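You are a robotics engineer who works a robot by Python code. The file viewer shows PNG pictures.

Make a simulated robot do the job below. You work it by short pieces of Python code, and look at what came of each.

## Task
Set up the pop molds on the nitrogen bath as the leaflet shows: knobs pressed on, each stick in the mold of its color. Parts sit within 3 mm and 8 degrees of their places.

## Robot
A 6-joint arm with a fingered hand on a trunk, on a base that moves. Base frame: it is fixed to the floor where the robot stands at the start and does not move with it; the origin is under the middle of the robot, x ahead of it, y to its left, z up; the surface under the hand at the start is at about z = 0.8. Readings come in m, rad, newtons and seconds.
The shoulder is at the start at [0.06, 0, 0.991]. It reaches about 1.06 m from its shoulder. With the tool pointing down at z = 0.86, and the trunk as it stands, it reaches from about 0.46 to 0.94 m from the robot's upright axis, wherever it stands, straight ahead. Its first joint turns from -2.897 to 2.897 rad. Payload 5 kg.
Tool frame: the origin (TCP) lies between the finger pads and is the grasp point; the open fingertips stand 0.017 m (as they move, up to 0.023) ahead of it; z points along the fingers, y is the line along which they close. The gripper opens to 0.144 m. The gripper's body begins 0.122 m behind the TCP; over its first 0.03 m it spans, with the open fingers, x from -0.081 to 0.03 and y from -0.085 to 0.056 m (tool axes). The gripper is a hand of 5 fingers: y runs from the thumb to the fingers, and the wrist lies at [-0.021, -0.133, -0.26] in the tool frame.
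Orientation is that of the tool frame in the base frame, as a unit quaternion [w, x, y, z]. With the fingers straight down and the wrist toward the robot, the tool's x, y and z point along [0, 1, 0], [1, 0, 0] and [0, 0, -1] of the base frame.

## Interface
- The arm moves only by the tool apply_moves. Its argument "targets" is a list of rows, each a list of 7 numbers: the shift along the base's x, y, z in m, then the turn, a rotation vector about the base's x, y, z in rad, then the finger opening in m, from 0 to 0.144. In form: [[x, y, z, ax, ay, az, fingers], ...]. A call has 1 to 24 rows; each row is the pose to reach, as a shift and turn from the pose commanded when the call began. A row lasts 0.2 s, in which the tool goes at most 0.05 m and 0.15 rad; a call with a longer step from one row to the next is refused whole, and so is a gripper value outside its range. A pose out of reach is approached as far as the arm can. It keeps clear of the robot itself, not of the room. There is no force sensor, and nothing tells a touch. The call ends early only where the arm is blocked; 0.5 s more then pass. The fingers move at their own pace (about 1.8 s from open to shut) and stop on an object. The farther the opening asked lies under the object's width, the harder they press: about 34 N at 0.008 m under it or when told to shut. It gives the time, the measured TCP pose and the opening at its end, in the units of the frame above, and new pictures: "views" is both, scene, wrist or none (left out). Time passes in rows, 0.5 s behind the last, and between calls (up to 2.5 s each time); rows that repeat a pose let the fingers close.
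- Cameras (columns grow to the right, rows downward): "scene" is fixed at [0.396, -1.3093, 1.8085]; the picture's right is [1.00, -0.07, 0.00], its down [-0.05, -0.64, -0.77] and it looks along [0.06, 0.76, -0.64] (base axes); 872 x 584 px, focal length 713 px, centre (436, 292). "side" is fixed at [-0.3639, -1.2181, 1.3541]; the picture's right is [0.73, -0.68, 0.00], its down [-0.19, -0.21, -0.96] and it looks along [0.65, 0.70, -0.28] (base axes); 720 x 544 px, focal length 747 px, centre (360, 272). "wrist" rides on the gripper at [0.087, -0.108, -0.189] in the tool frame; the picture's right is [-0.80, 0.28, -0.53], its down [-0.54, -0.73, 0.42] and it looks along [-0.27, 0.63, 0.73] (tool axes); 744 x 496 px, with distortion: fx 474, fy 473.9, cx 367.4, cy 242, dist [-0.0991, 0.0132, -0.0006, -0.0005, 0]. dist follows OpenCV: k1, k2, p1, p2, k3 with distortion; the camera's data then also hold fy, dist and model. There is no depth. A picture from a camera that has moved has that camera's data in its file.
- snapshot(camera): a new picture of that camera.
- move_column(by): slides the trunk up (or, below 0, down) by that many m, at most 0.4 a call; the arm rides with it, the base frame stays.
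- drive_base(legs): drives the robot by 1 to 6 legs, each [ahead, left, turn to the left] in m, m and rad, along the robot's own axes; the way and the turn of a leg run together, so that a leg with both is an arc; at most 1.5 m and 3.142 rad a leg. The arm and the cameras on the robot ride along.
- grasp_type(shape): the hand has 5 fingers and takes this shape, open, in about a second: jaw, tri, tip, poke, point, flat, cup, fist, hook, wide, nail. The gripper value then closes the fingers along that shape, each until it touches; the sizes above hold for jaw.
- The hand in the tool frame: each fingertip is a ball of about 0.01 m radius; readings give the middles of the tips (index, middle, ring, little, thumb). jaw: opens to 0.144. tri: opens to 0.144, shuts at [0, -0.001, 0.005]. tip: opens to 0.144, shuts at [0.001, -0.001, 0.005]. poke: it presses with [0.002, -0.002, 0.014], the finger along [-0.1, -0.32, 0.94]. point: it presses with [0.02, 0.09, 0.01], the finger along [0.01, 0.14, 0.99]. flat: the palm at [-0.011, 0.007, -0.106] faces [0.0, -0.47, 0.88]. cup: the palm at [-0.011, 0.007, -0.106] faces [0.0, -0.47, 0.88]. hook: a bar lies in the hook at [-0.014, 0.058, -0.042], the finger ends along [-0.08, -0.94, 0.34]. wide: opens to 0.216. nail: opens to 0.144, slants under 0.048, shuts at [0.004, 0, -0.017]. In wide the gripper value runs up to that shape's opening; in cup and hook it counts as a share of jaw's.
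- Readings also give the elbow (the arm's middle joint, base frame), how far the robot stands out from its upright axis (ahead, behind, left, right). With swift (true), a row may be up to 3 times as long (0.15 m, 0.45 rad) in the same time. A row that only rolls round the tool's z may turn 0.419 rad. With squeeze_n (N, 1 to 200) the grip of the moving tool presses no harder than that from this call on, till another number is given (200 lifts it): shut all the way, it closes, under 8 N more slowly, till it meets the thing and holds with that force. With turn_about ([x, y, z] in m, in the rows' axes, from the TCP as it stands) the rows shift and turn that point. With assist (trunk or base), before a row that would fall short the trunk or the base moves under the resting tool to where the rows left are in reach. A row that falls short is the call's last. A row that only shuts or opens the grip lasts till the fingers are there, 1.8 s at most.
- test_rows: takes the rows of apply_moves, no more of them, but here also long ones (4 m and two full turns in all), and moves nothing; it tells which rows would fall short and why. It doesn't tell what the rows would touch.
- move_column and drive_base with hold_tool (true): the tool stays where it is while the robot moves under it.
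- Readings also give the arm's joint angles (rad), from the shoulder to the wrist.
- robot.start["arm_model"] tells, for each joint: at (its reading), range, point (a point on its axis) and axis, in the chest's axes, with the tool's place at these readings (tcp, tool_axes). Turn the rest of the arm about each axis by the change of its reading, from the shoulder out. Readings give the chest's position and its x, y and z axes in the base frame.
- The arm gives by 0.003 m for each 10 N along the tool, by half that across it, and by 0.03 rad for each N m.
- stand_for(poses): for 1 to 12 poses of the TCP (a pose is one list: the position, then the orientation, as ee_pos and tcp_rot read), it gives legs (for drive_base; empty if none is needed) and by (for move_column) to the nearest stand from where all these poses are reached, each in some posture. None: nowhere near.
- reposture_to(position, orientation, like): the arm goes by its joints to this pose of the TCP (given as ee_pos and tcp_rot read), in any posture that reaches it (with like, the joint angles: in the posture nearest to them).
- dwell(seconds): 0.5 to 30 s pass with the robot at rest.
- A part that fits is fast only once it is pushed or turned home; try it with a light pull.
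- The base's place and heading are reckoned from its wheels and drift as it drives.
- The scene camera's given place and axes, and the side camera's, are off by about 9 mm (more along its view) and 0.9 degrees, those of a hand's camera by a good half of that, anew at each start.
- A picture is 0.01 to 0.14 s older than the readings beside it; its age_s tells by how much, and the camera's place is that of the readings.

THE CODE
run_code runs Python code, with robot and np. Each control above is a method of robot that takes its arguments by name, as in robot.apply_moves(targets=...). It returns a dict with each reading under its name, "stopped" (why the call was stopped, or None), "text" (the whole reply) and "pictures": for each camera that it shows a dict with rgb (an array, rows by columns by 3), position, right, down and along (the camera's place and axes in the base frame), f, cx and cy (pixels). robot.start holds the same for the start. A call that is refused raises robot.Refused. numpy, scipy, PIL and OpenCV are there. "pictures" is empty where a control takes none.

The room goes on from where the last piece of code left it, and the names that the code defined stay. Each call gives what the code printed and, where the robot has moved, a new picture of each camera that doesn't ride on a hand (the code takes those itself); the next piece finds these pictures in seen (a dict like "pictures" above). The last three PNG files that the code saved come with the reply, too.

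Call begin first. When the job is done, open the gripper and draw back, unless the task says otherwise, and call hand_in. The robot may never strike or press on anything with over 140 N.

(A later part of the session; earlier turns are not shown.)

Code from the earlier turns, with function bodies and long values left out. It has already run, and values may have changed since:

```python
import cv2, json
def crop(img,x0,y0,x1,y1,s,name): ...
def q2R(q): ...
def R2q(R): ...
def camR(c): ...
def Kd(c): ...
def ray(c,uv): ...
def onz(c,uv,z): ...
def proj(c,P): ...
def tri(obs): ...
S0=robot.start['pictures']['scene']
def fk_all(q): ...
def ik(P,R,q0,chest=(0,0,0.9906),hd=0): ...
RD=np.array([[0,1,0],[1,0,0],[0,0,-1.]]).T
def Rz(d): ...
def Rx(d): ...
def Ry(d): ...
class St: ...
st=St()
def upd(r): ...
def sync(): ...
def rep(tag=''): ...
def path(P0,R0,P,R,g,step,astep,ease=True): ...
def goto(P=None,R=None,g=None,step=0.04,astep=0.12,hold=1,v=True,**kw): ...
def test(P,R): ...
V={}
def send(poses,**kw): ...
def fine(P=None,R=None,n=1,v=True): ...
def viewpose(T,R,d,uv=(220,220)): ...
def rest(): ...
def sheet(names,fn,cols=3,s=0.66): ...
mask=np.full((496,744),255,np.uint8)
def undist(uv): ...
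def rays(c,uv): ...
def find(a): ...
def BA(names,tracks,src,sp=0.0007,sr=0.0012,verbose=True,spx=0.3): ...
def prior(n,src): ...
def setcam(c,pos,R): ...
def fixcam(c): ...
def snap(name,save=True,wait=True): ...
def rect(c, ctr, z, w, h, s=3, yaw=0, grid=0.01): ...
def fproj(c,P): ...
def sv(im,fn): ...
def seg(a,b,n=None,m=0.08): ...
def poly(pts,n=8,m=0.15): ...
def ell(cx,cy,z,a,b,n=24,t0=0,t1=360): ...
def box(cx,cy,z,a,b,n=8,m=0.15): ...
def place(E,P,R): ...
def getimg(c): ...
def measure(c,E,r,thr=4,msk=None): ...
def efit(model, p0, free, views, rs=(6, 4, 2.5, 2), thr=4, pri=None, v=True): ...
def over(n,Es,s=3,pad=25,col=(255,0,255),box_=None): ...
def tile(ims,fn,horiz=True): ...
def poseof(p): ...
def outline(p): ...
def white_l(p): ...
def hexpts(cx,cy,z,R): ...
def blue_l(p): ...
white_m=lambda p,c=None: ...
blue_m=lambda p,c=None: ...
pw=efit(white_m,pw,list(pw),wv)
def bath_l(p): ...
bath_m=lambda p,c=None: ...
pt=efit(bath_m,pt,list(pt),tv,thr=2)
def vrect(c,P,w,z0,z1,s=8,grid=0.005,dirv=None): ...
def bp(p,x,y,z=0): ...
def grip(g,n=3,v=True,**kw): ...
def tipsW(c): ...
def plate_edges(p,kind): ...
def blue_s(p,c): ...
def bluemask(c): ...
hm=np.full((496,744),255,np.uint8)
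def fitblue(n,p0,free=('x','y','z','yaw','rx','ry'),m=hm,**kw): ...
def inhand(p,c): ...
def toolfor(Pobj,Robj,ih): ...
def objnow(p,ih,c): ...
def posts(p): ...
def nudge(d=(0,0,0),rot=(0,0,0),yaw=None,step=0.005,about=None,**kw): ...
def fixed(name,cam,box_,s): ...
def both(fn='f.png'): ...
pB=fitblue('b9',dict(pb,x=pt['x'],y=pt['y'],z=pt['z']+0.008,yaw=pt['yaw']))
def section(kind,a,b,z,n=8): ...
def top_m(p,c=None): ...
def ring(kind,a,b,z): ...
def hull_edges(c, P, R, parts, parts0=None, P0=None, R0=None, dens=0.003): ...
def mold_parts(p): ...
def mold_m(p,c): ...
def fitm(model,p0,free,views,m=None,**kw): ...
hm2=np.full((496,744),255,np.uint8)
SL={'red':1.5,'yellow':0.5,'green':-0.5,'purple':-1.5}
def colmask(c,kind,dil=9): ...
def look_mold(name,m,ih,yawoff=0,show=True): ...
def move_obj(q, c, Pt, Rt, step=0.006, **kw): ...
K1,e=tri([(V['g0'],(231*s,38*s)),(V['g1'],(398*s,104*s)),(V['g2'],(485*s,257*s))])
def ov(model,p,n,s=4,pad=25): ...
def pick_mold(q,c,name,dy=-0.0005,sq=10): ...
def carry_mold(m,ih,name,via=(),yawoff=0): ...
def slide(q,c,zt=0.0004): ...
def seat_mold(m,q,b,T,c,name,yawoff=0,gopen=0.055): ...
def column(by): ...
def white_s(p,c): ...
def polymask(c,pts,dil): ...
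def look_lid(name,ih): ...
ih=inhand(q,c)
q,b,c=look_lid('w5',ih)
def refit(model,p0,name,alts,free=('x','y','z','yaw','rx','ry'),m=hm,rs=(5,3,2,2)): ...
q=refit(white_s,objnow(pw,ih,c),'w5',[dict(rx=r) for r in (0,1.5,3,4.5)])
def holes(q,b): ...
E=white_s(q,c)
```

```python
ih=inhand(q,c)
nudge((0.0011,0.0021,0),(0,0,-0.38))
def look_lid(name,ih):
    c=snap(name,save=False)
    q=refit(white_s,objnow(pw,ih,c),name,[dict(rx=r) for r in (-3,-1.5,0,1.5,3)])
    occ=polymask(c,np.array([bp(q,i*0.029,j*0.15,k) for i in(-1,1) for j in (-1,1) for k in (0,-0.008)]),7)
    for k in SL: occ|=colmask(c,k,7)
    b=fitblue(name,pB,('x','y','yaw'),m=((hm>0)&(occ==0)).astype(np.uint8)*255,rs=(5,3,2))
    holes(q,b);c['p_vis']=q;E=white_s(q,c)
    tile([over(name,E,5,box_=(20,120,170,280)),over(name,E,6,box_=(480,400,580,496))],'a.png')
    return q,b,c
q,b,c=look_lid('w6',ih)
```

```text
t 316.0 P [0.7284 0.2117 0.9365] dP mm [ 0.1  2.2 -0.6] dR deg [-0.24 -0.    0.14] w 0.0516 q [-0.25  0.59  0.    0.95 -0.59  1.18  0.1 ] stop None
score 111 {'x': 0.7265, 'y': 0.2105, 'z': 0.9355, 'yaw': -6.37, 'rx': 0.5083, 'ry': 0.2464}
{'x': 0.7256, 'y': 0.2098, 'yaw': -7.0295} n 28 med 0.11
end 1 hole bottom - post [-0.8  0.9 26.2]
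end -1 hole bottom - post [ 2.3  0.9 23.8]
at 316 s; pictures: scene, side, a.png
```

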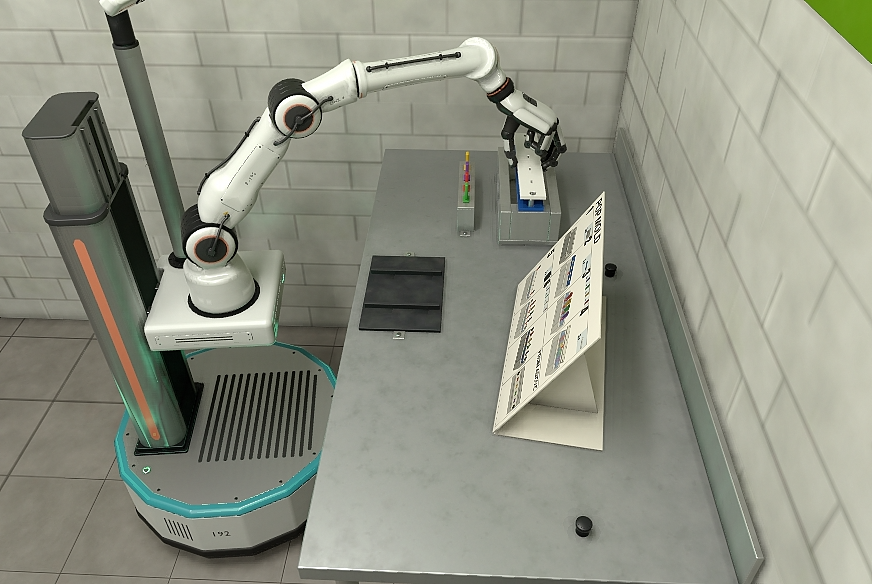

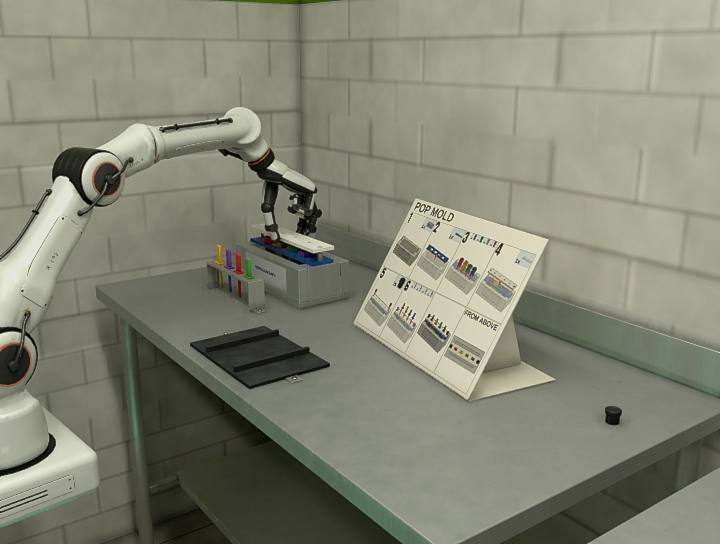

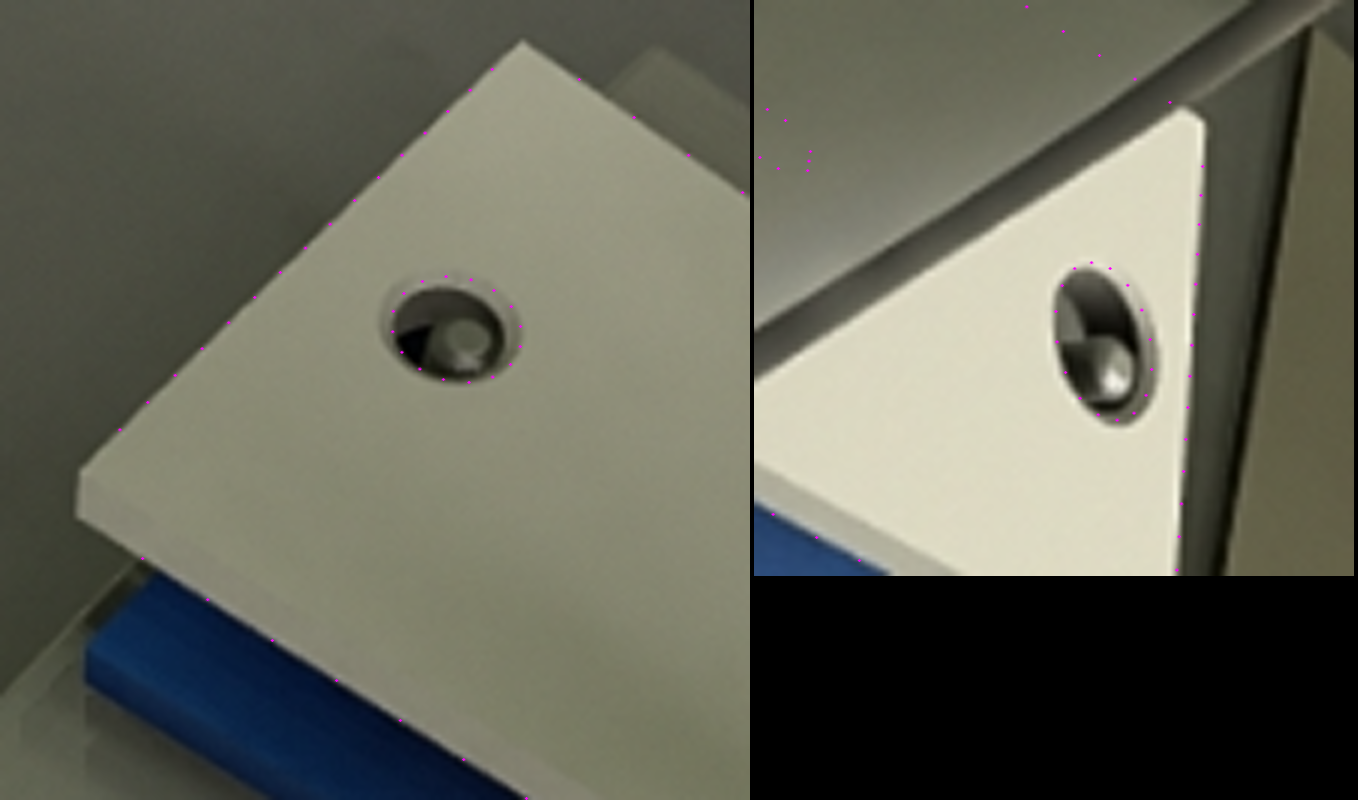

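```python
ih=inhand(q,c)
nudge((-0.0004,-0.0004,0),(-0.3,0,-0.55),v=False)
nudge((0,0,-0.012),step=0.003)
q,b,c=look_lid('w7',ih);both()
```

```text
t 318.9 P [0.7289 0.2115 0.9263] dP mm [1.  2.4 1.2] dR deg [ 0.06  0.12 -0.05] w 0.0517 q [-0.25  0.59  0.    0.98 -0.6   1.15  0.14] stop None
score 107 {'x': 0.7268, 'y': 0.2094, 'z': 0.924, 'yaw': -6.9071, 'rx': 0.0203, 'ry': 0.452}
{'x': 0.732, 'y': 0.25, 'yaw': -6.8663} n 17 med 0.04
end 1 hole bottom - post [ -0.2 -40.9  13.5]
end -1 hole bottom - post [ -0.4 -40.9  13.4]
at 319 s; pictures: scene, side, a.png, f.png
```

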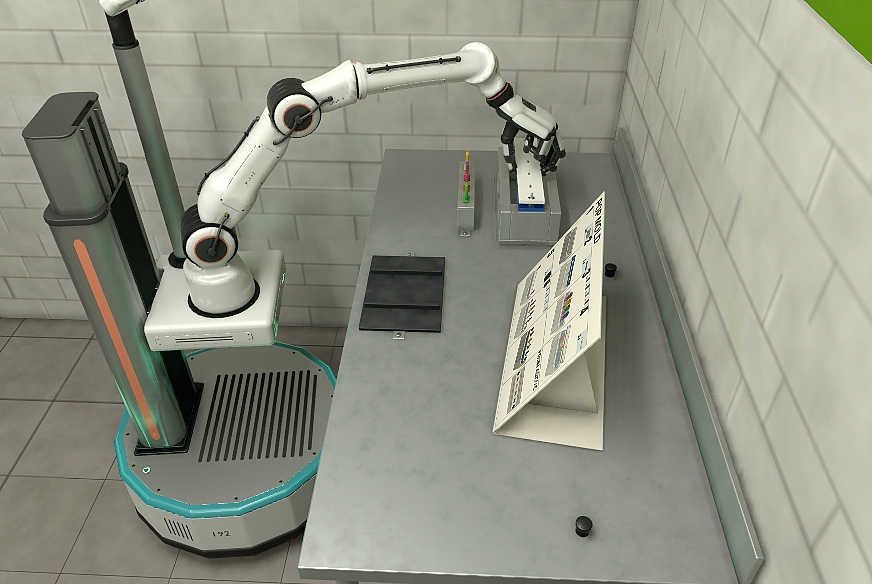

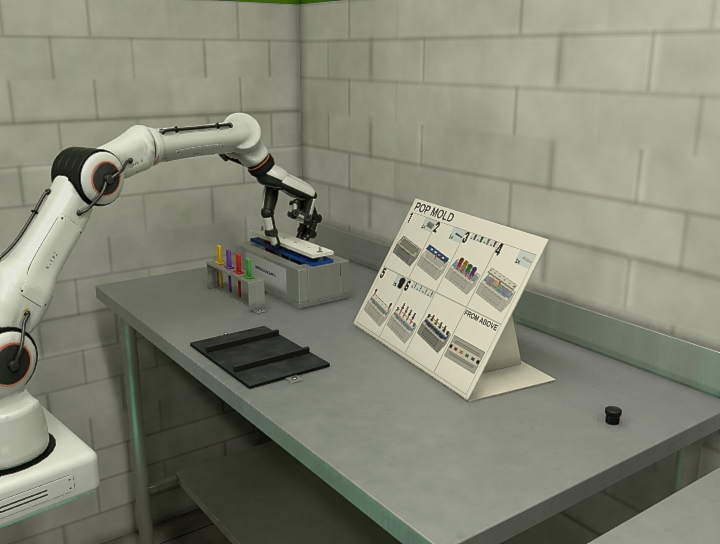

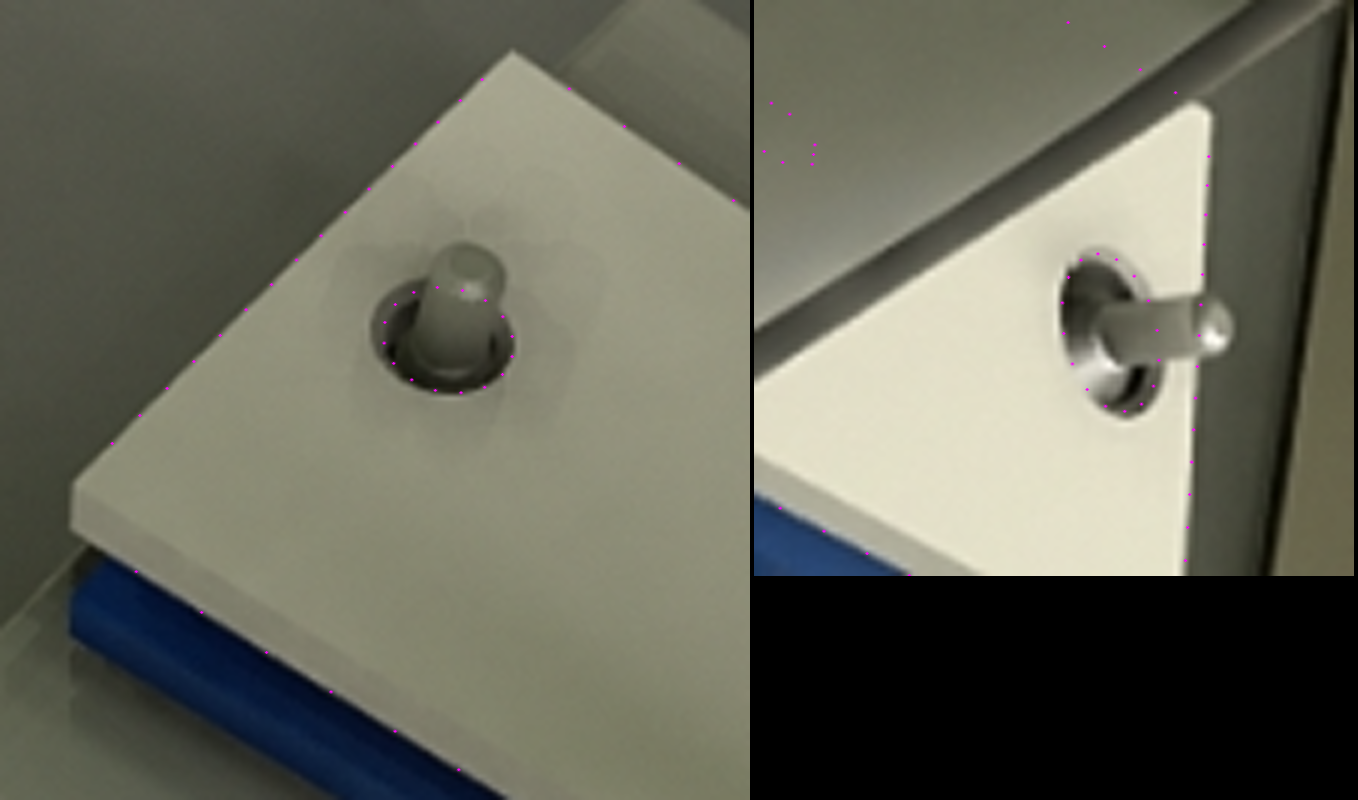

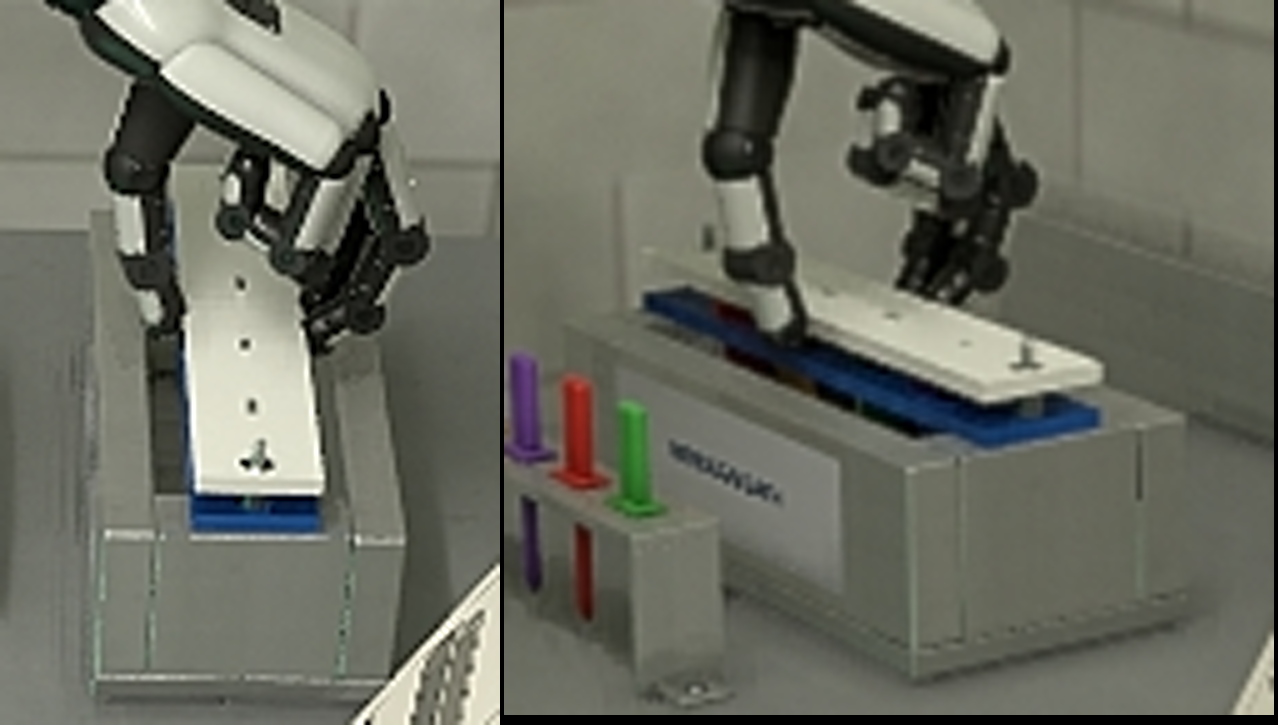

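```python
nudge((0,0,-0.001),v=False)
grip(0.07,n=4)
goto(st.P+[0,0,0.04],step=0.01,v=False)
goto(st.P+[-0.05,-0.03,0.05],g=0.1,v=False)
for i,(yaw,pit,rol,d_) in enumerate([(0,10,0,0.36),(-25,-5,0,0.38),(10,-12,0,0.38)]):
    R=Rz(yaw)@Ry(pit)@Rx(rol)@RD;P=viewpose((0.727,0.21,0.91),R,d_,(210,200));t=test(P,R);print(P,t[:30])
    if t.startswith('every') and P[2]>0.96:
        goto(P,R,v=False);snap('l%d'%i,save=False)
lv=[n for n in ['l0','l1','l2'] if n in V]
pL=fitm(white_s,dict(pw,x=0.7268,y=0.209,z=0.923,yaw=-6.9),['x','y','z','yaw','rx','ry'],lv,((mask>0)&(hm>0)).astype(np.uint8)*255)
s=1/1.5
K2,e=tri([(V['c1'],(385*s,51*s)),(V['c2'],(541*s,132*s)),(V['r3'],(1106/2,901/2)),(V['m1'],(901*s,175*s))]);print(K2,e)
goto((0.66,0.04,1.0),Rz(-20)@RD);snap('n1')
sv(over('l0',white_s(pL,V['l0']),2,box_=(0,0,744,496)),'l0.png')
```

```text
grip 0.07 -> 0.0695 [[0.0117, 0.0446, 0.0059], [-0.0125, 0.0445, 0.0064], [-0.0338, -0.0105, -0.0783], [-0.0519, -0.0122, -0.0881], [-0.0004, -0.0459, 0.0035]]
[0.6518 0.1085 1.0329] every row is in reach
fingerti
[0.5776 0.1668 1.0247] every row is in reach
fingerti
[0.6165 0.0866 1.0096] every row is in reach
fingerti
{'x': 0.7267, 'y': 0.2087, 'z': 0.9231, 'yaw': -6.9017, 'rx': 0.0753, 'ry': -0.1485} n 564 med 0.19
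[ 0.8733 -0.0695  0.8205] [0.0007, 0.0003, 0.0011, 0.0015]
 t 333.1 P [0.6605 0.0405 1.0012] dP mm [0.5 0.5 1.2] dR deg [ 0.1  -0.35 -0.04] w 0.0991 q [-0.03  0.31  0.    1.21 -0.59  1.2   0.12] stop None
at 334 s; pictures: scene, side, n1.png, l0.png
```

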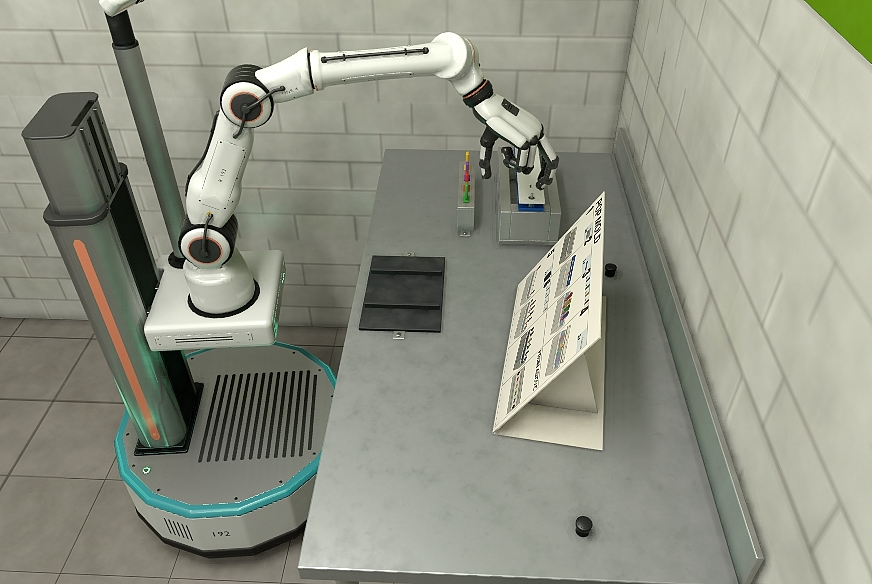

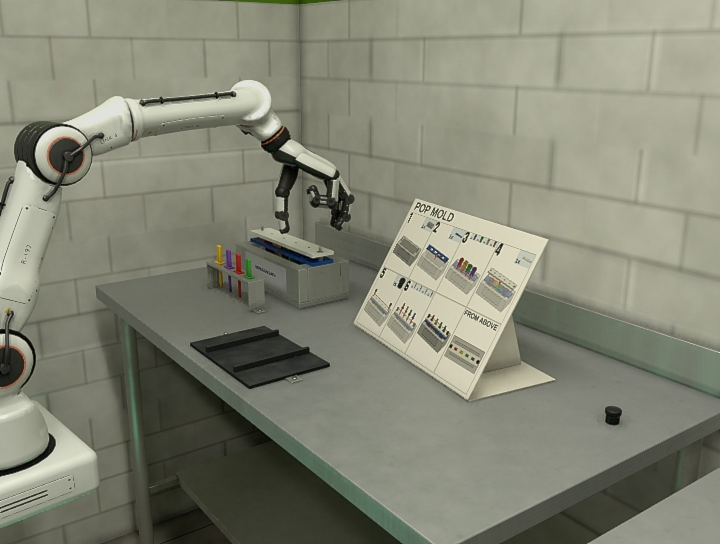

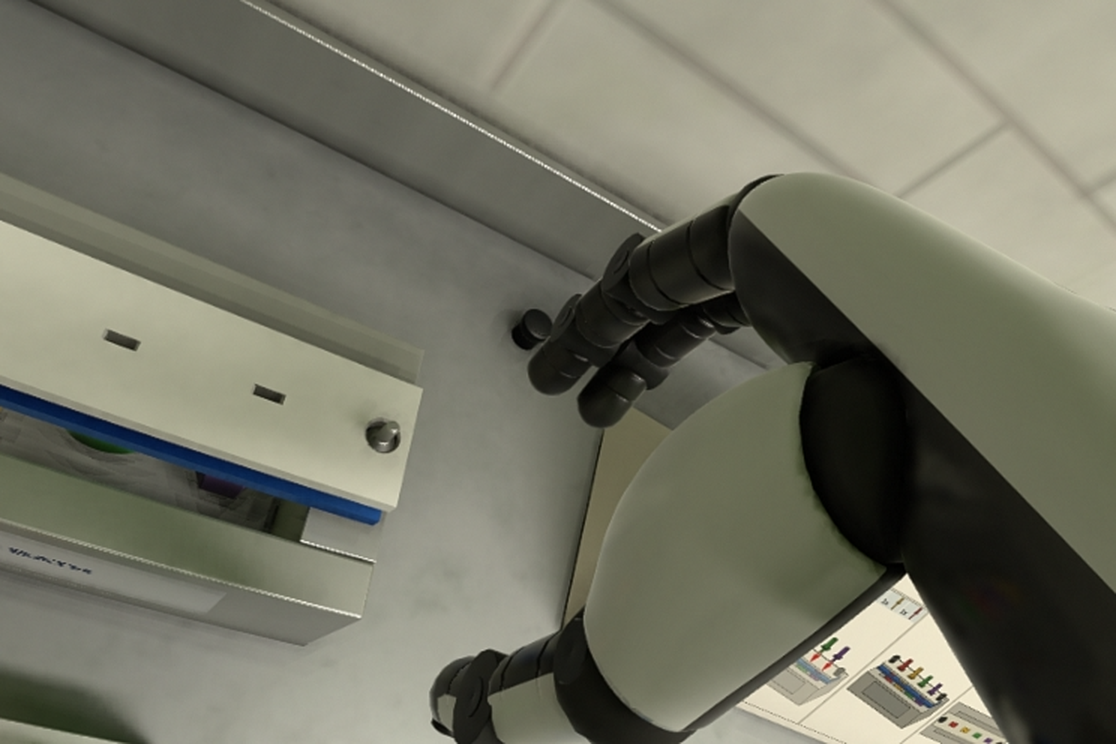

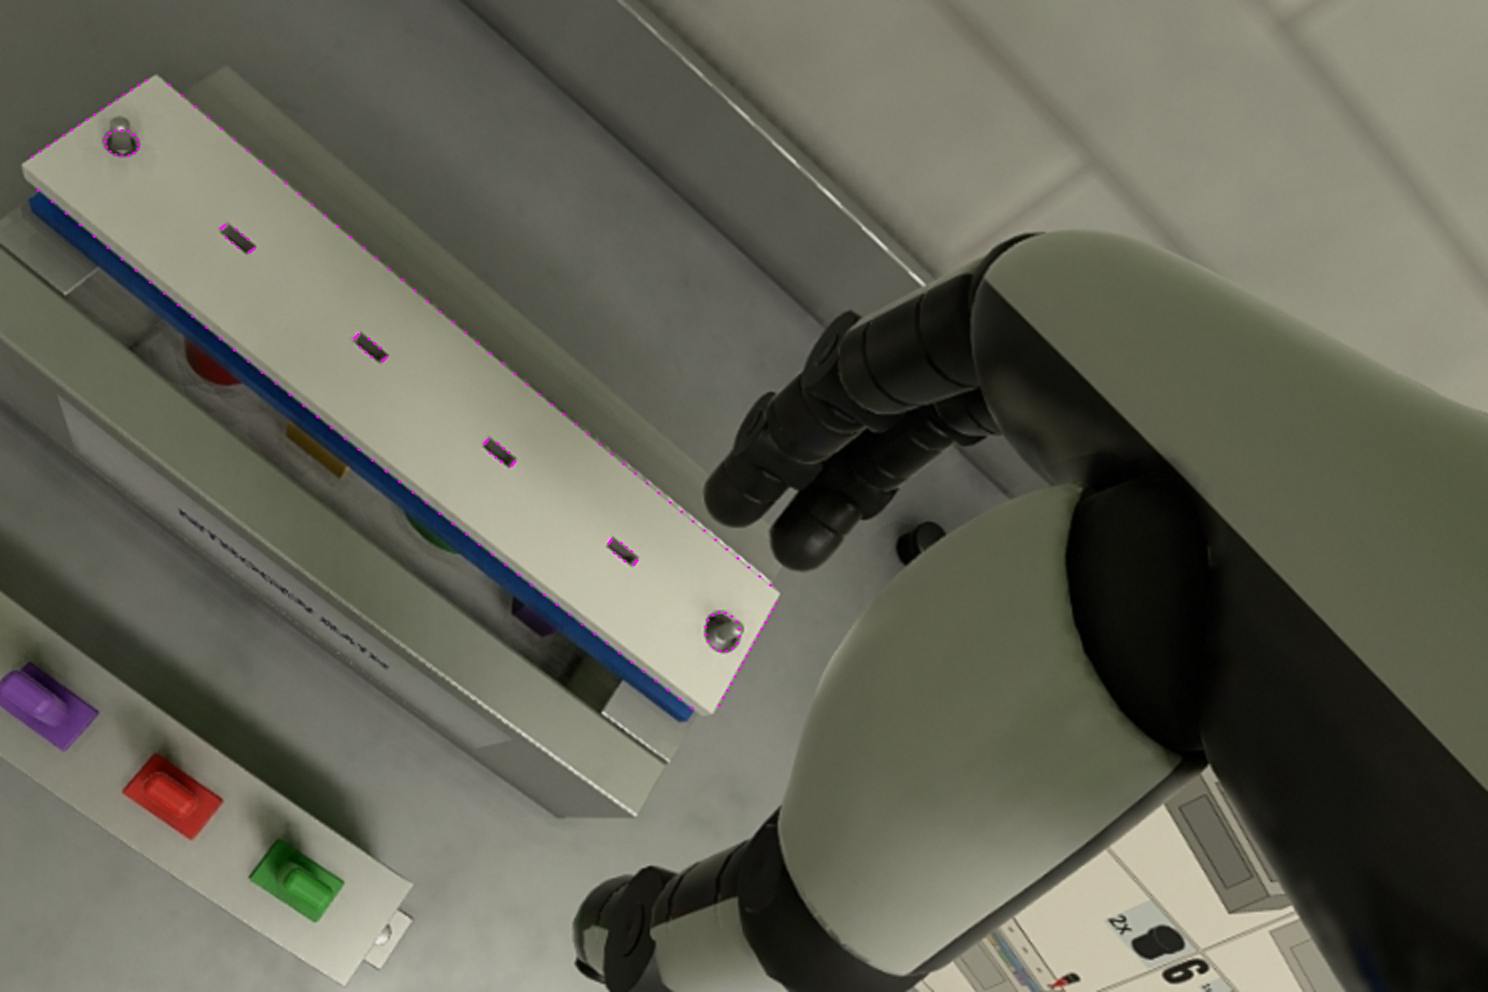

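```python
s=1/1.5;k=1/0.66
LB,e=tri([(V['c1'],(313*s,249*s)),(V['c2'],(508*s,336*s)),(V['k6'],((624-491)*k,(489-327)*k)),(V['w1'],(720/2,231/2))]);print('left bottom',LB,e)
LT,e=tri([(V['c2'],(814*s,11*s)),(V['k6'],((779-491)*k,(351-327)*k)),(V['k10'],((1367-982)*k,17*k)),(V['k3'],(419*k,(337-327)*k))]);print('left top',LT,e)
RB,e=tri([(V['g1'],(114*s,267*s)),(V['g2'],(199*s,254*s)),(V['g0'],(73*s,360*s))]);print('right bottom',RB,e)
print('base rear left',onz(V['c2'],(598*s,210*s),0.803),onz(V['n1'],(610*s,402*s),0.803),'rear right',onz(V['g2'],(324*s,141*s),0.803))
print('splash foot',onz(V['n1'],(0*s,10*s),0.8),onz(V['n1'],(590*s,275*s),0.8),onz(V['g2'],(556*s,189*s),0.8))
print('splash top',tri([(V['g2'],(602*s,137*s))]+[(S0,(757,560))]))
for n,uv in [('strut foot right',(598,412)),('base rear right',(604,449)),('base front right',(493,431))]: print(n,onz(S0,uv,0.785))
tile([vrect('g0',K1,0.04,0.785,0.84,8),vrect('g1',K1,0.04,0.785,0.84,8),vrect('g2',K1,0.04,0.785,0.84,8),vrect('c1',K2,0.04,0.785,0.84,8),vrect('r3',K2,0.04,0.785,0.84,8)],'a.png')
tile([cv2.resize(V['k2']['rgb'][0:260,330:700],None,fx=2,fy=2),cv2.resize(V['k4']['rgb'][200:460,300:600],None,fx=2,fy=2)],'b.png')
crop(V['sd']['rgb'],570,380,660,440,10,'c.png')
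```

```text
left bottom [ 0.6602 -0.0984  0.8054] [0.0006, 0.0003, 0.0008, 0.0003]
left top [ 0.8076 -0.139   1.0629] [0.0018, 0.0017, 0.0032, 0.0005]
right bottom [ 0.5494 -0.5029  0.8059] [0.0001, 0.0018, 0.0017]
base rear left [ 0.8472 -0.1514  0.803 ] [ 0.8372 -0.1458  0.803 ] rear right [ 0.7353 -0.5555  0.803 ]
splash foot [0.9911 0.3227 0.8   ] [ 0.9584 -0.1342  0.8   ] [ 0.8765 -0.8074  0.8   ]
splash top (array([ 0.8874, -0.8159,  0.874 ]), [0.0026, 0.0026])
strut foot right [ 0.7605 -0.4626  0.785 ]
base rear right [ 0.7502 -0.5467  0.785 ]
base front right [ 0.5599 -0.4924  0.785 ]
at 334 s; pictures: a.png, b.png, c.png
```

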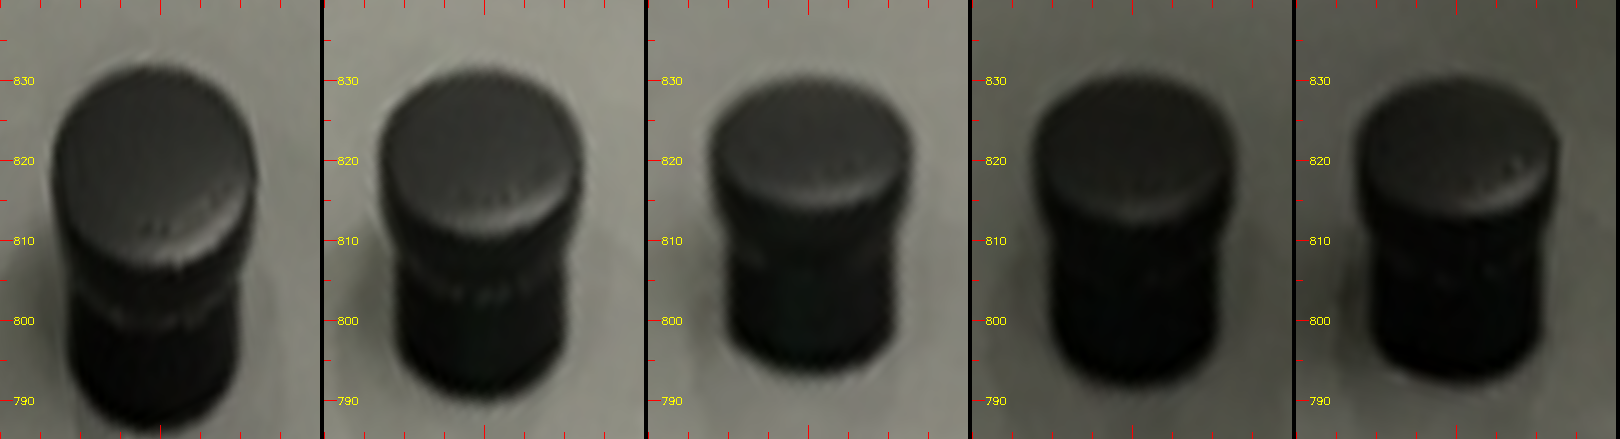

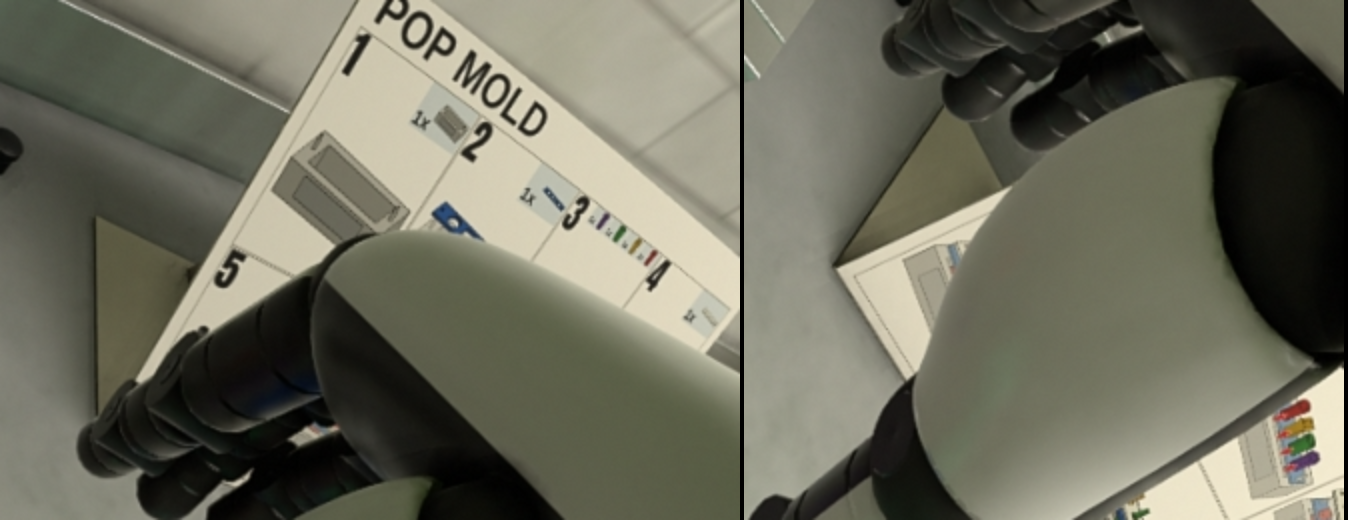

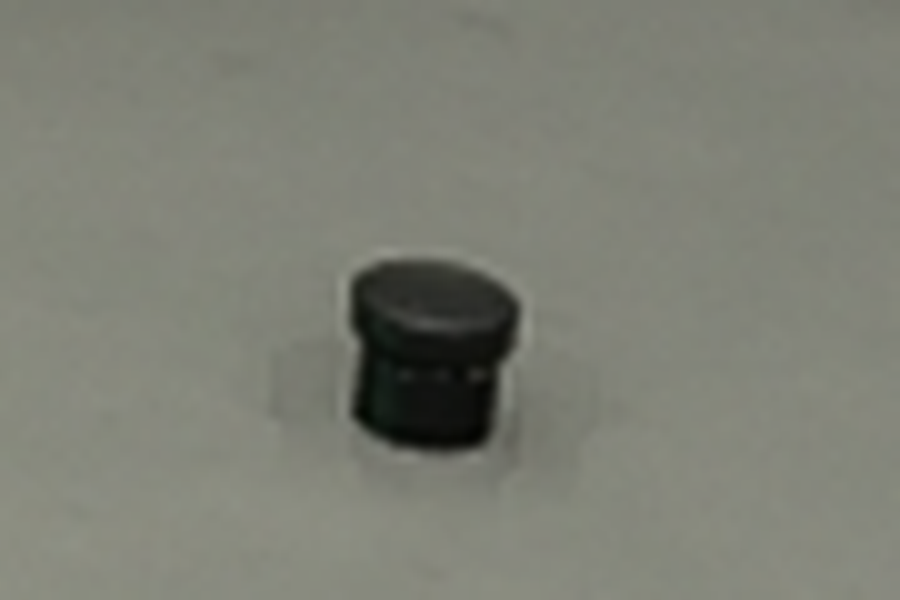

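```python
RT=RB+(LT-LB)
g_=np.linspace(0,1,45)
LEAF=np.array([LB+(LT-LB)*a+(RB-LB)*b for a in g_ for b in np.linspace(0,1,60)])
u_=(RB-LB)/np.linalg.norm(RB-LB);s0=LB+(LT-LB)*0.7+u_*0.07;s1=np.array([0.845,-0.149,0.8])+u_*0.07
LEAF=np.vstack([LEAF,[s0+(s1-s0)*a+u_*b for a in g_ for b in np.linspace(0,0.28,30)]])
BATH=np.array([bp(pt,a,b,z) for a in np.linspace(-0.07,0.07,15) for b in np.linspace(-0.155,0.155,31) for z in (0,-0.03,-0.06)]+[bp(pt,a,b,0.03) for a in (-0.03,0,0.03) for b in np.linspace(-0.15,0.15,31)]+[bp(pt,0,s*0.136,0.052) for s in (-1,1)])
def dbox(L,lo,hi): return np.linalg.norm(np.maximum(np.maximum(np.array(lo)-L,L-np.array(hi)),0),axis=1).min()
def dcap(X,a,b,r):
    a=np.array(a);b=np.array(b);t=np.clip((X-a)@(b-a)/((b-a)@(b-a)),0,1);return np.linalg.norm(X-a-t[:,None]*(b-a),axis=1).min()-r
def clear(P,R,X,q=None,chest=None,hd=0):
    L=(X-P)@R
    d=[dbox(L,(-0.082,-0.085,-0.15),(0.034,0.065,-0.055)),dbox(L,(-0.025,-0.055,-0.06),(0.025,0.065,0.016)),dcap(L,(-0.021,-0.04,-0.15),(-0.021,-0.133,-0.26),0.05),dcap(L,(0.087,-0.108,-0.189),(0.05,-0.11,-0.23),0.035)]
    if q is not None:
        pts=[Rz(np.degrees(hd))@p_+np.array(chest) for p_ in fk_all(q)[2]]
        d.append(min(dcap(X,pts[4],pts[5],0.06),dcap(X,pts[5],pts[6],0.06)))
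    return min(d)
for base in [(0.0,0.05),(0.015,0.15),(0.03,0.28)]:
  for yaw in (-20,-35,-50,-65):
    for cz in (0.92,1.0,1.08):
        R=Rz(yaw)@RD;P=np.array([K2[0],K2[1],0.82]);ch=(*base,cz)
        q,e=ik(P,R,[0.1,1.0,0,0.8,-0.5,0.9,0.2],chest=ch)
        if e<1e-4: print(base,yaw,cz,q.round(2),'leaf',[round(clear(P+[0,0,h],R,LEAF,q if h==0 else None,ch),3) for h in (0,0.05,0.1,0.15)],'bath',round(clear(P,R,BATH,q,ch),3))
```

```text
(0.0, 0.05) -20 0.92 [ 0.14  0.79  0.    1.02 -0.41  0.82  0.11] leaf [np.float64(0.012), np.float64(0.008), np.float64(0.006), np.float64(0.006)] bath 0.06
(0.0, 0.05) -20 1.0 [ 0.14  0.86  0.    1.1  -0.41  0.64  0.21] leaf [np.float64(0.012), np.float64(0.008), np.float64(0.006), np.float64(0.006)] bath 0.06
(0.0, 0.05) -20 1.08 [ 0.14  0.96  0.    1.13 -0.43  0.5   0.32] leaf [np.float64(0.012), np.float64(0.008), np.float64(0.006), np.float64(0.006)] bath 0.06
(0.0, 0.05) -35 0.92 [ 0.09  0.82  0.    0.97 -0.68  0.95  0.48] leaf [np.float64(0.031), np.float64(0.021), np.float64(0.013), np.float64(0.013)] bath 0.059
(0.0, 0.05) -35 1.0 [ 0.09  0.89  0.    1.06 -0.7   0.79  0.63] leaf [np.float64(0.031), np.float64(0.021), np.float64(0.013), np.float64(0.013)] bath 0.059
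(0.0, 0.05) -35 1.08 [ 0.09  0.98  0.    1.09 -0.76  0.66  0.77] leaf [np.float64(0.031), np.float64(0.021), np.float64(0.013), np.float64(0.013)] bath 0.059
(0.0, 0.05) -50 0.92 [ 0.04  0.9   0.    0.84 -0.88  1.18  0.71] leaf [np.float64(0.042), np.float64(0.026), np.float64(0.013), np.float64(0.013)] bath 0.064
(0.0, 0.05) -50 1.0 [ 0.04  0.95  0.    0.94 -0.89  1.02  0.87] leaf [np.float64(0.042), np.float64(0.026), np.float64(0.013), np.float64(0.013)] bath 0.064
(0.0, 0.05) -50 1.08 [ 0.04  1.05  0.    0.97 -0.92  0.9   1.01] leaf [np.float64(0.042), np.float64(0.026), np.float64(0.013), np.float64(0.013)] bath 0.064
(0.0, 0.05) -65 0.92 [ 0.01  1.05  0.    0.57 -1.04  1.5   0.8 ] leaf [np.float64(0.045), np.float64(0.024), np.float64(0.007), np.float64(0.007)] bath 0.059
(0.0, 0.05) -65 1.0 [ 0.01  1.07  0.    0.73 -1.02  1.32  0.98] leaf [np.float64(0.045), np.float64(0.024), np.float64(0.007), np.float64(0.007)] bath 0.059
(0.0, 0.05) -65 1.08 [ 0.01  1.16  0.    0.77 -1.02  1.2   1.11] leaf [np.float64(0.045), np.float64(0.024), np.float64(0.007), np.float64(0.007)] bath 0.059
(0.015, 0.15) -20 0.92 [ 0.28  0.82  0.    0.98 -0.27  0.82 -0.12] leaf [np.float64(0.012), np.float64(0.008), np.float64(0.006), np.float64(0.006)] bath 0.06
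(0.015, 0.15) -20 1.0 [ 0.28  0.88  0.    1.07 -0.24  0.64 -0.05] leaf [np.float64(0.012), np.float64(0.008), np.float64(0.006), np.float64(0.006)] bath 0.06
(0.015, 0.15) -20 1.08 [ 0.28  0.98  0.    1.09 -0.22  0.49  0.01] leaf [np.float64(0.012), np.float64(0.008), np.float64(0.006), np.float64(0.006)] bath 0.06
(0.015, 0.15) -35 0.92 [ 0.23  0.83  0.    0.96 -0.56  0.9   0.31] leaf [np.float64(0.031), np.float64(0.021), np.float64(0.013), np.float64(0.013)] bath 0.059
(0.015, 0.15) -35 1.0 [ 0.23  0.89  0.    1.05 -0.58  0.73  0.44] leaf [np.float64(0.031), np.float64(0.021), np.float64(0.013), np.float64(0.013)] bath 0.059
(0.015, 0.15) -35 1.08 [ 0.23  0.99  0.    1.08 -0.62  0.59  0.58] leaf [np.float64(0.031), np.float64(0.021), np.float64(0.013), np.float64(0.013)] bath 0.059
(0.015, 0.15) -50 0.92 [ 0.19  0.88  0.    0.87 -0.79  1.08  0.6 ] leaf [np.float64(0.042), np.float64(0.026), np.float64(0.013), np.float64(0.013)] bath 0.064
(0.015, 0.15) -50 1.0 [ 0.19  0.94  0.    0.97 -0.81  0.92  0.75] leaf [np.float64(0.042), np.float64(0.026), np.float64(0.013), np.float64(0.013)] bath 0.064
(0.015, 0.15) -50 1.08 [ 0.19  1.03  0.    1.   -0.85  0.8   0.89] leaf [np.float64(0.042), np.float64(0.026), np.float64(0.013), np.float64(0.013)] bath 0.064
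(0.015, 0.15) -65 0.92 [ 0.15  1.    0.    0.66 -0.97  1.36  0.75] leaf [np.float64(0.045), np.float64(0.024), np.float64(0.007), np.float64(0.007)] bath 0.059
(0.015, 0.15) -65 1.0 [ 0.15  1.04  0.    0.79 -0.96  1.2   0.92] leaf [np.float64(0.045), np.float64(0.024), np.float64(0.007), np.float64(0.007)] bath 0.059
(0.015, 0.15) -65 1.08 [ 0.15  1.12  0.    0.83 -0.97  1.07  1.05] leaf [np.float64(0.045), np.float64(0.024), np.float64(0.007), np.float64(0.007)] bath 0.059
(0.03, 0.28) -20 0.92 [ 0.46  0.98  0.    0.7  -0.16  0.96 -0.41] leaf [np.float64(0.012), np.float64(0.008), np.float64(0.006), np.float64(0.006)] bath 0.06
(0.03, 0.28) -20 1.0 [ 0.46  1.02  0.    0.82 -0.09  0.77 -0.38] leaf [np.float64(0.012), np.float64(0.008), np.float64(0.006), np.float64(0.006)] bath 0.06
(0.03, 0.28) -20 1.08 [ 0.46  1.11  0.    0.86 -0.02  0.62 -0.37] leaf [np.float64(0.012), np.float64(0.008), np.float64(0.006), np.float64(0.006)] bath 0.06
(0.03, 0.28) -35 0.92 [ 0.41  0.95  0.    0.74 -0.41  0.95  0.02] leaf [np.float64(0.031), np.float64(0.021), np.float64(0.013), np.float64(0.013)] bath 0.059
(0.03, 0.28) -35 1.0 [ 0.41  1.    0.    0.86 -0.39  0.76  0.11] leaf [np.float64(0.031), np.float64(0.021), np.float64(0.013), np.float64(0.013)] bath 0.059
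(0.03, 0.28) -35 1.08 [ 0.41  1.09  0.    0.89 -0.39  0.62  0.2 ] leaf [np.float64(0.031), np.float64(0.021), np.float64(0.013), np.float64(0.013)] bath 0.059
(0.03, 0.28) -50 0.92 [ 0.37  0.99  0.    0.67 -0.67  1.09  0.35] leaf [np.float64(0.042), np.float64(0.026), np.float64(0.013), np.float64(0.013)] bath 0.064
(0.03, 0.28) -50 1.0 [ 0.37  1.03  0.    0.8  -0.67  0.9   0.5 ] leaf [np.float64(0.042), np.float64(0.026), np.float64(0.013), np.float64(0.013)] bath 0.064
(0.03, 0.28) -50 1.08 [ 0.37  1.12  0.    0.84 -0.69  0.77  0.62] leaf [np.float64(0.042), np.float64(0.026), np.float64(0.013), np.float64(0.013)] bath 0.064
(0.03, 0.28) -65 0.92 [ 0.32  1.14  0.    0.42 -0.88  1.37  0.52] leaf [np.float64(0.045), np.float64(0.024), np.float64(0.007), np.float64(0.007)] bath 0.059
(0.03, 0.28) -65 1.0 [ 0.32  1.13  0.    0.63 -0.86  1.15  0.71] leaf [np.float64(0.045), np.float64(0.024), np.float64(0.007), np.float64(0.007)] bath 0.059
(0.03, 0.28) -65 1.08 [ 0.32  1.21  0.    0.68 -0.88  1.02  0.84] leaf [np.float64(0.045), np.float64(0.024), np.float64(0.007), np.float64(0.007)] bath 0.059
at 334 s; pictures: none, as the robot has not moved
```

```python
goto((0.58,0.06,1.0),Rz(-20)@RD,g=0.045,v=False)
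r=upd(robot.move_column(by=0.08))
r=upd(robot.drive_base(legs=[[0.082,0.0,0]]));sync();print(r['text'])
goto((0.66,0.06,1.0),Rz(-20)@RD);c=snap('n2',save=False)
hmL=((hm>0)&(hm2>0)).astype(np.uint8)*255
def find_lid(name,p0,free=('x','y','yaw'),m=hmL,span=0.004):
    return refit(white_s,p0,name,[dict(x=a,y=b) for a in (-span,0,span) for b in (-span,0,span)],free,m,rs=(6,4,2,2))
q=find_lid('n2',pL)
sv(over('n2',white_s(q,c),2,box_=(0,0,744,496)),'n2.png')
print(onz(c,(0,0),0.8))
```

```text
time: 338.0
ee_pos: [0.6599, 0.0603, 1.0784]
tcp_rot: [-0.001, 0.82, 0.573, 0.0]
gripper_width: 0.0461
shape: tri
fingertips: [[0.0124, 0.031, 0.0057], [-0.0123, 0.0327, 0.0056], [-0.0352, -0.0094, -0.0797], [-0.0506, -0.0122, -0.0885], [0.0007, -0.0343, 0.0043]]
joint angles: [-0.077, 0.068, 0.0, 1.513, -0.614, 1.148, 0.204]
elbow: [0.117, 0.0528, 1.3023]
trunk travel left (down, up): [-0.363, 0.227]
robot x, y, heading: [-0.0086, 0.0492, -0.002]
stands out: [0.746, 0.319, 0.319, 0.319]
chest position: [-0.0055, 0.0505, 0.9542]
chest axes: [[1.0, -0.0024, -0.0011], [0.0024, 1.0, -0.0005], [0.0011, 0.0005, 1.0]]
 t 338.8 P [0.6611 0.0591 0.9957] dP mm [ 1.1 -0.9 -4.3] dR deg [ 0.09  0.07 -0.11] w 0.0461 q [-0.08  0.08  0.    1.7  -0.6   0.92  0.35] stop None
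score 91 {'x': 0.7274, 'y': 0.2087, 'yaw': -6.8467}
[0.9936 0.3407 0.8   ]
at 339 s; pictures: scene, side, n2.png
```

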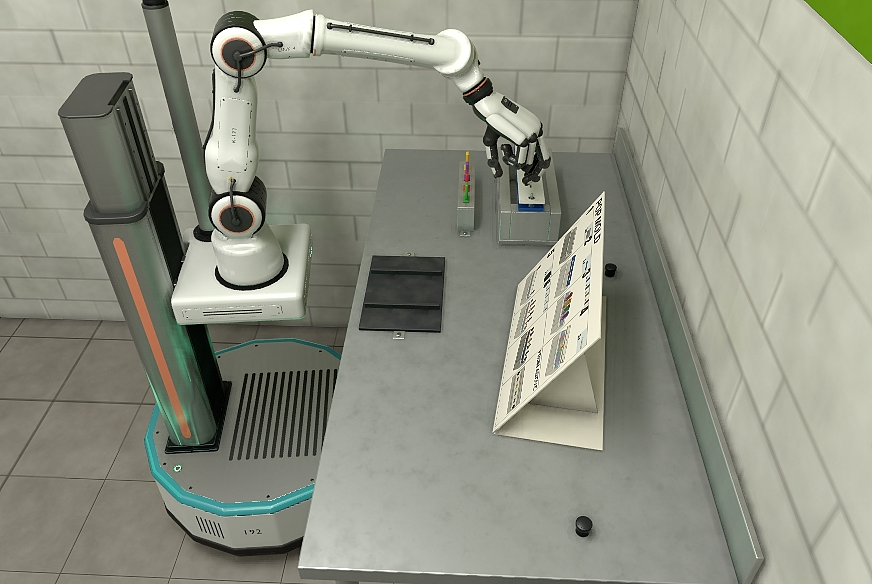

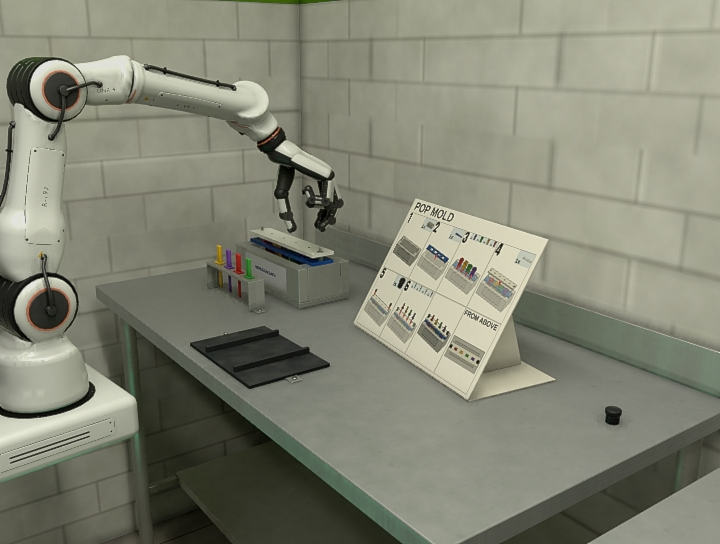

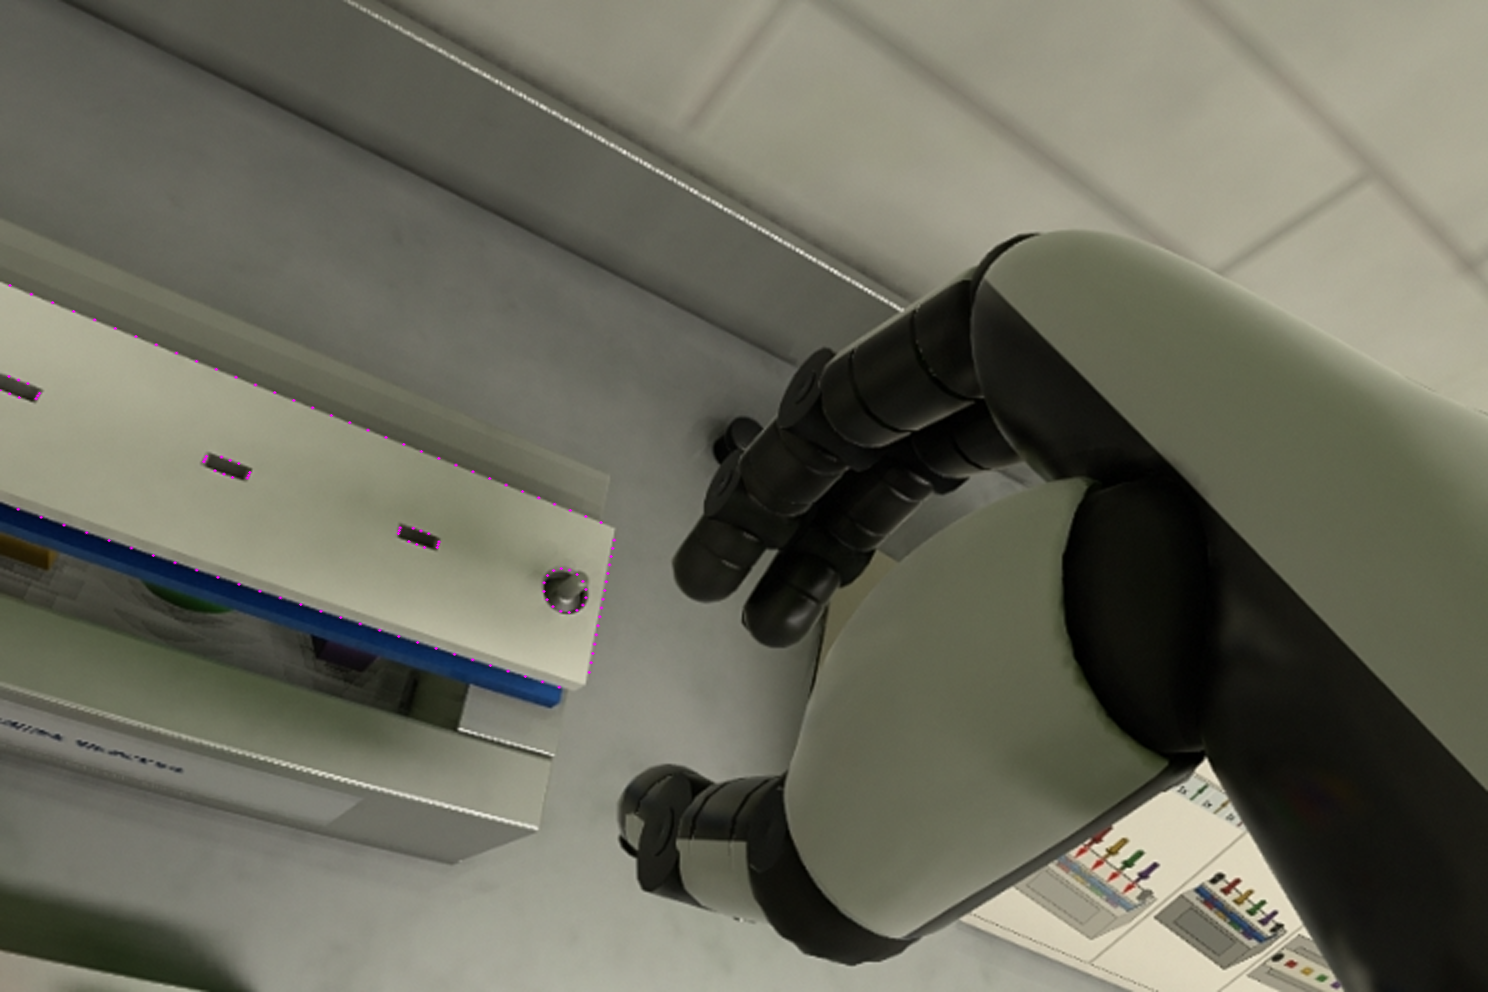

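```python
def chest(): return np.array(st.last['chest position'])
def checkpath(wps,obs):
    P0,R0=st.P,st.R;q=np.array(st.last['joint angles']);hd=np.arctan2(st.last['chest axes'][0][1],st.last['chest axes'][0][0]);out=[]
    for P1,R1 in wps:
        mins=[9]*len(obs);em=0
        for P,R,_ in path(P0,R0,P1,R1,0,0.02,0.1,ease=False):
            q,e=ik(P,R,q,chest=chest(),hd=hd);em=max(em,e)
            mins=[min(m,clear(P,R,X,q,chest(),hd)) for m,X in zip(mins,obs)]
        print(np.array(P1),'ik',round(em,4),'clear',np.round(mins,3),q.round(2));P0,R0=np.array(P1),R1
Rk=Rz(-50)@RD
wp=[((0.82,0.0,0.985),Rk),((0.858,-0.025,0.89),Rk),((K2[0],K2[1],0.85),Rk),((K2[0],K2[1],0.822),Rk)]
checkpath(wp,[LEAF,BATH])
```

```text
[0.82  0.    0.985] ik 0.0 clear [0.033 0.03 ] [-0.06  0.69  0.    0.88 -0.95  1.43  0.62]
[ 0.858 -0.025  0.89 ] ik 0.0 clear [0.026 0.038] [-0.02  0.84  0.    0.85 -0.91  1.27  0.71]
[ 0.8733 -0.0695  0.85  ] ik 0.0 clear [0.032 0.052] [ 0.04  0.93  0.    0.8  -0.88  1.19  0.7 ]
[ 0.8733 -0.0695  0.822 ] ik 0.0 clear [0.037 0.064] [ 0.04  0.94  0.    0.85 -0.88  1.13  0.76]
at 339 s; pictures: none, as the robot has not moved
```

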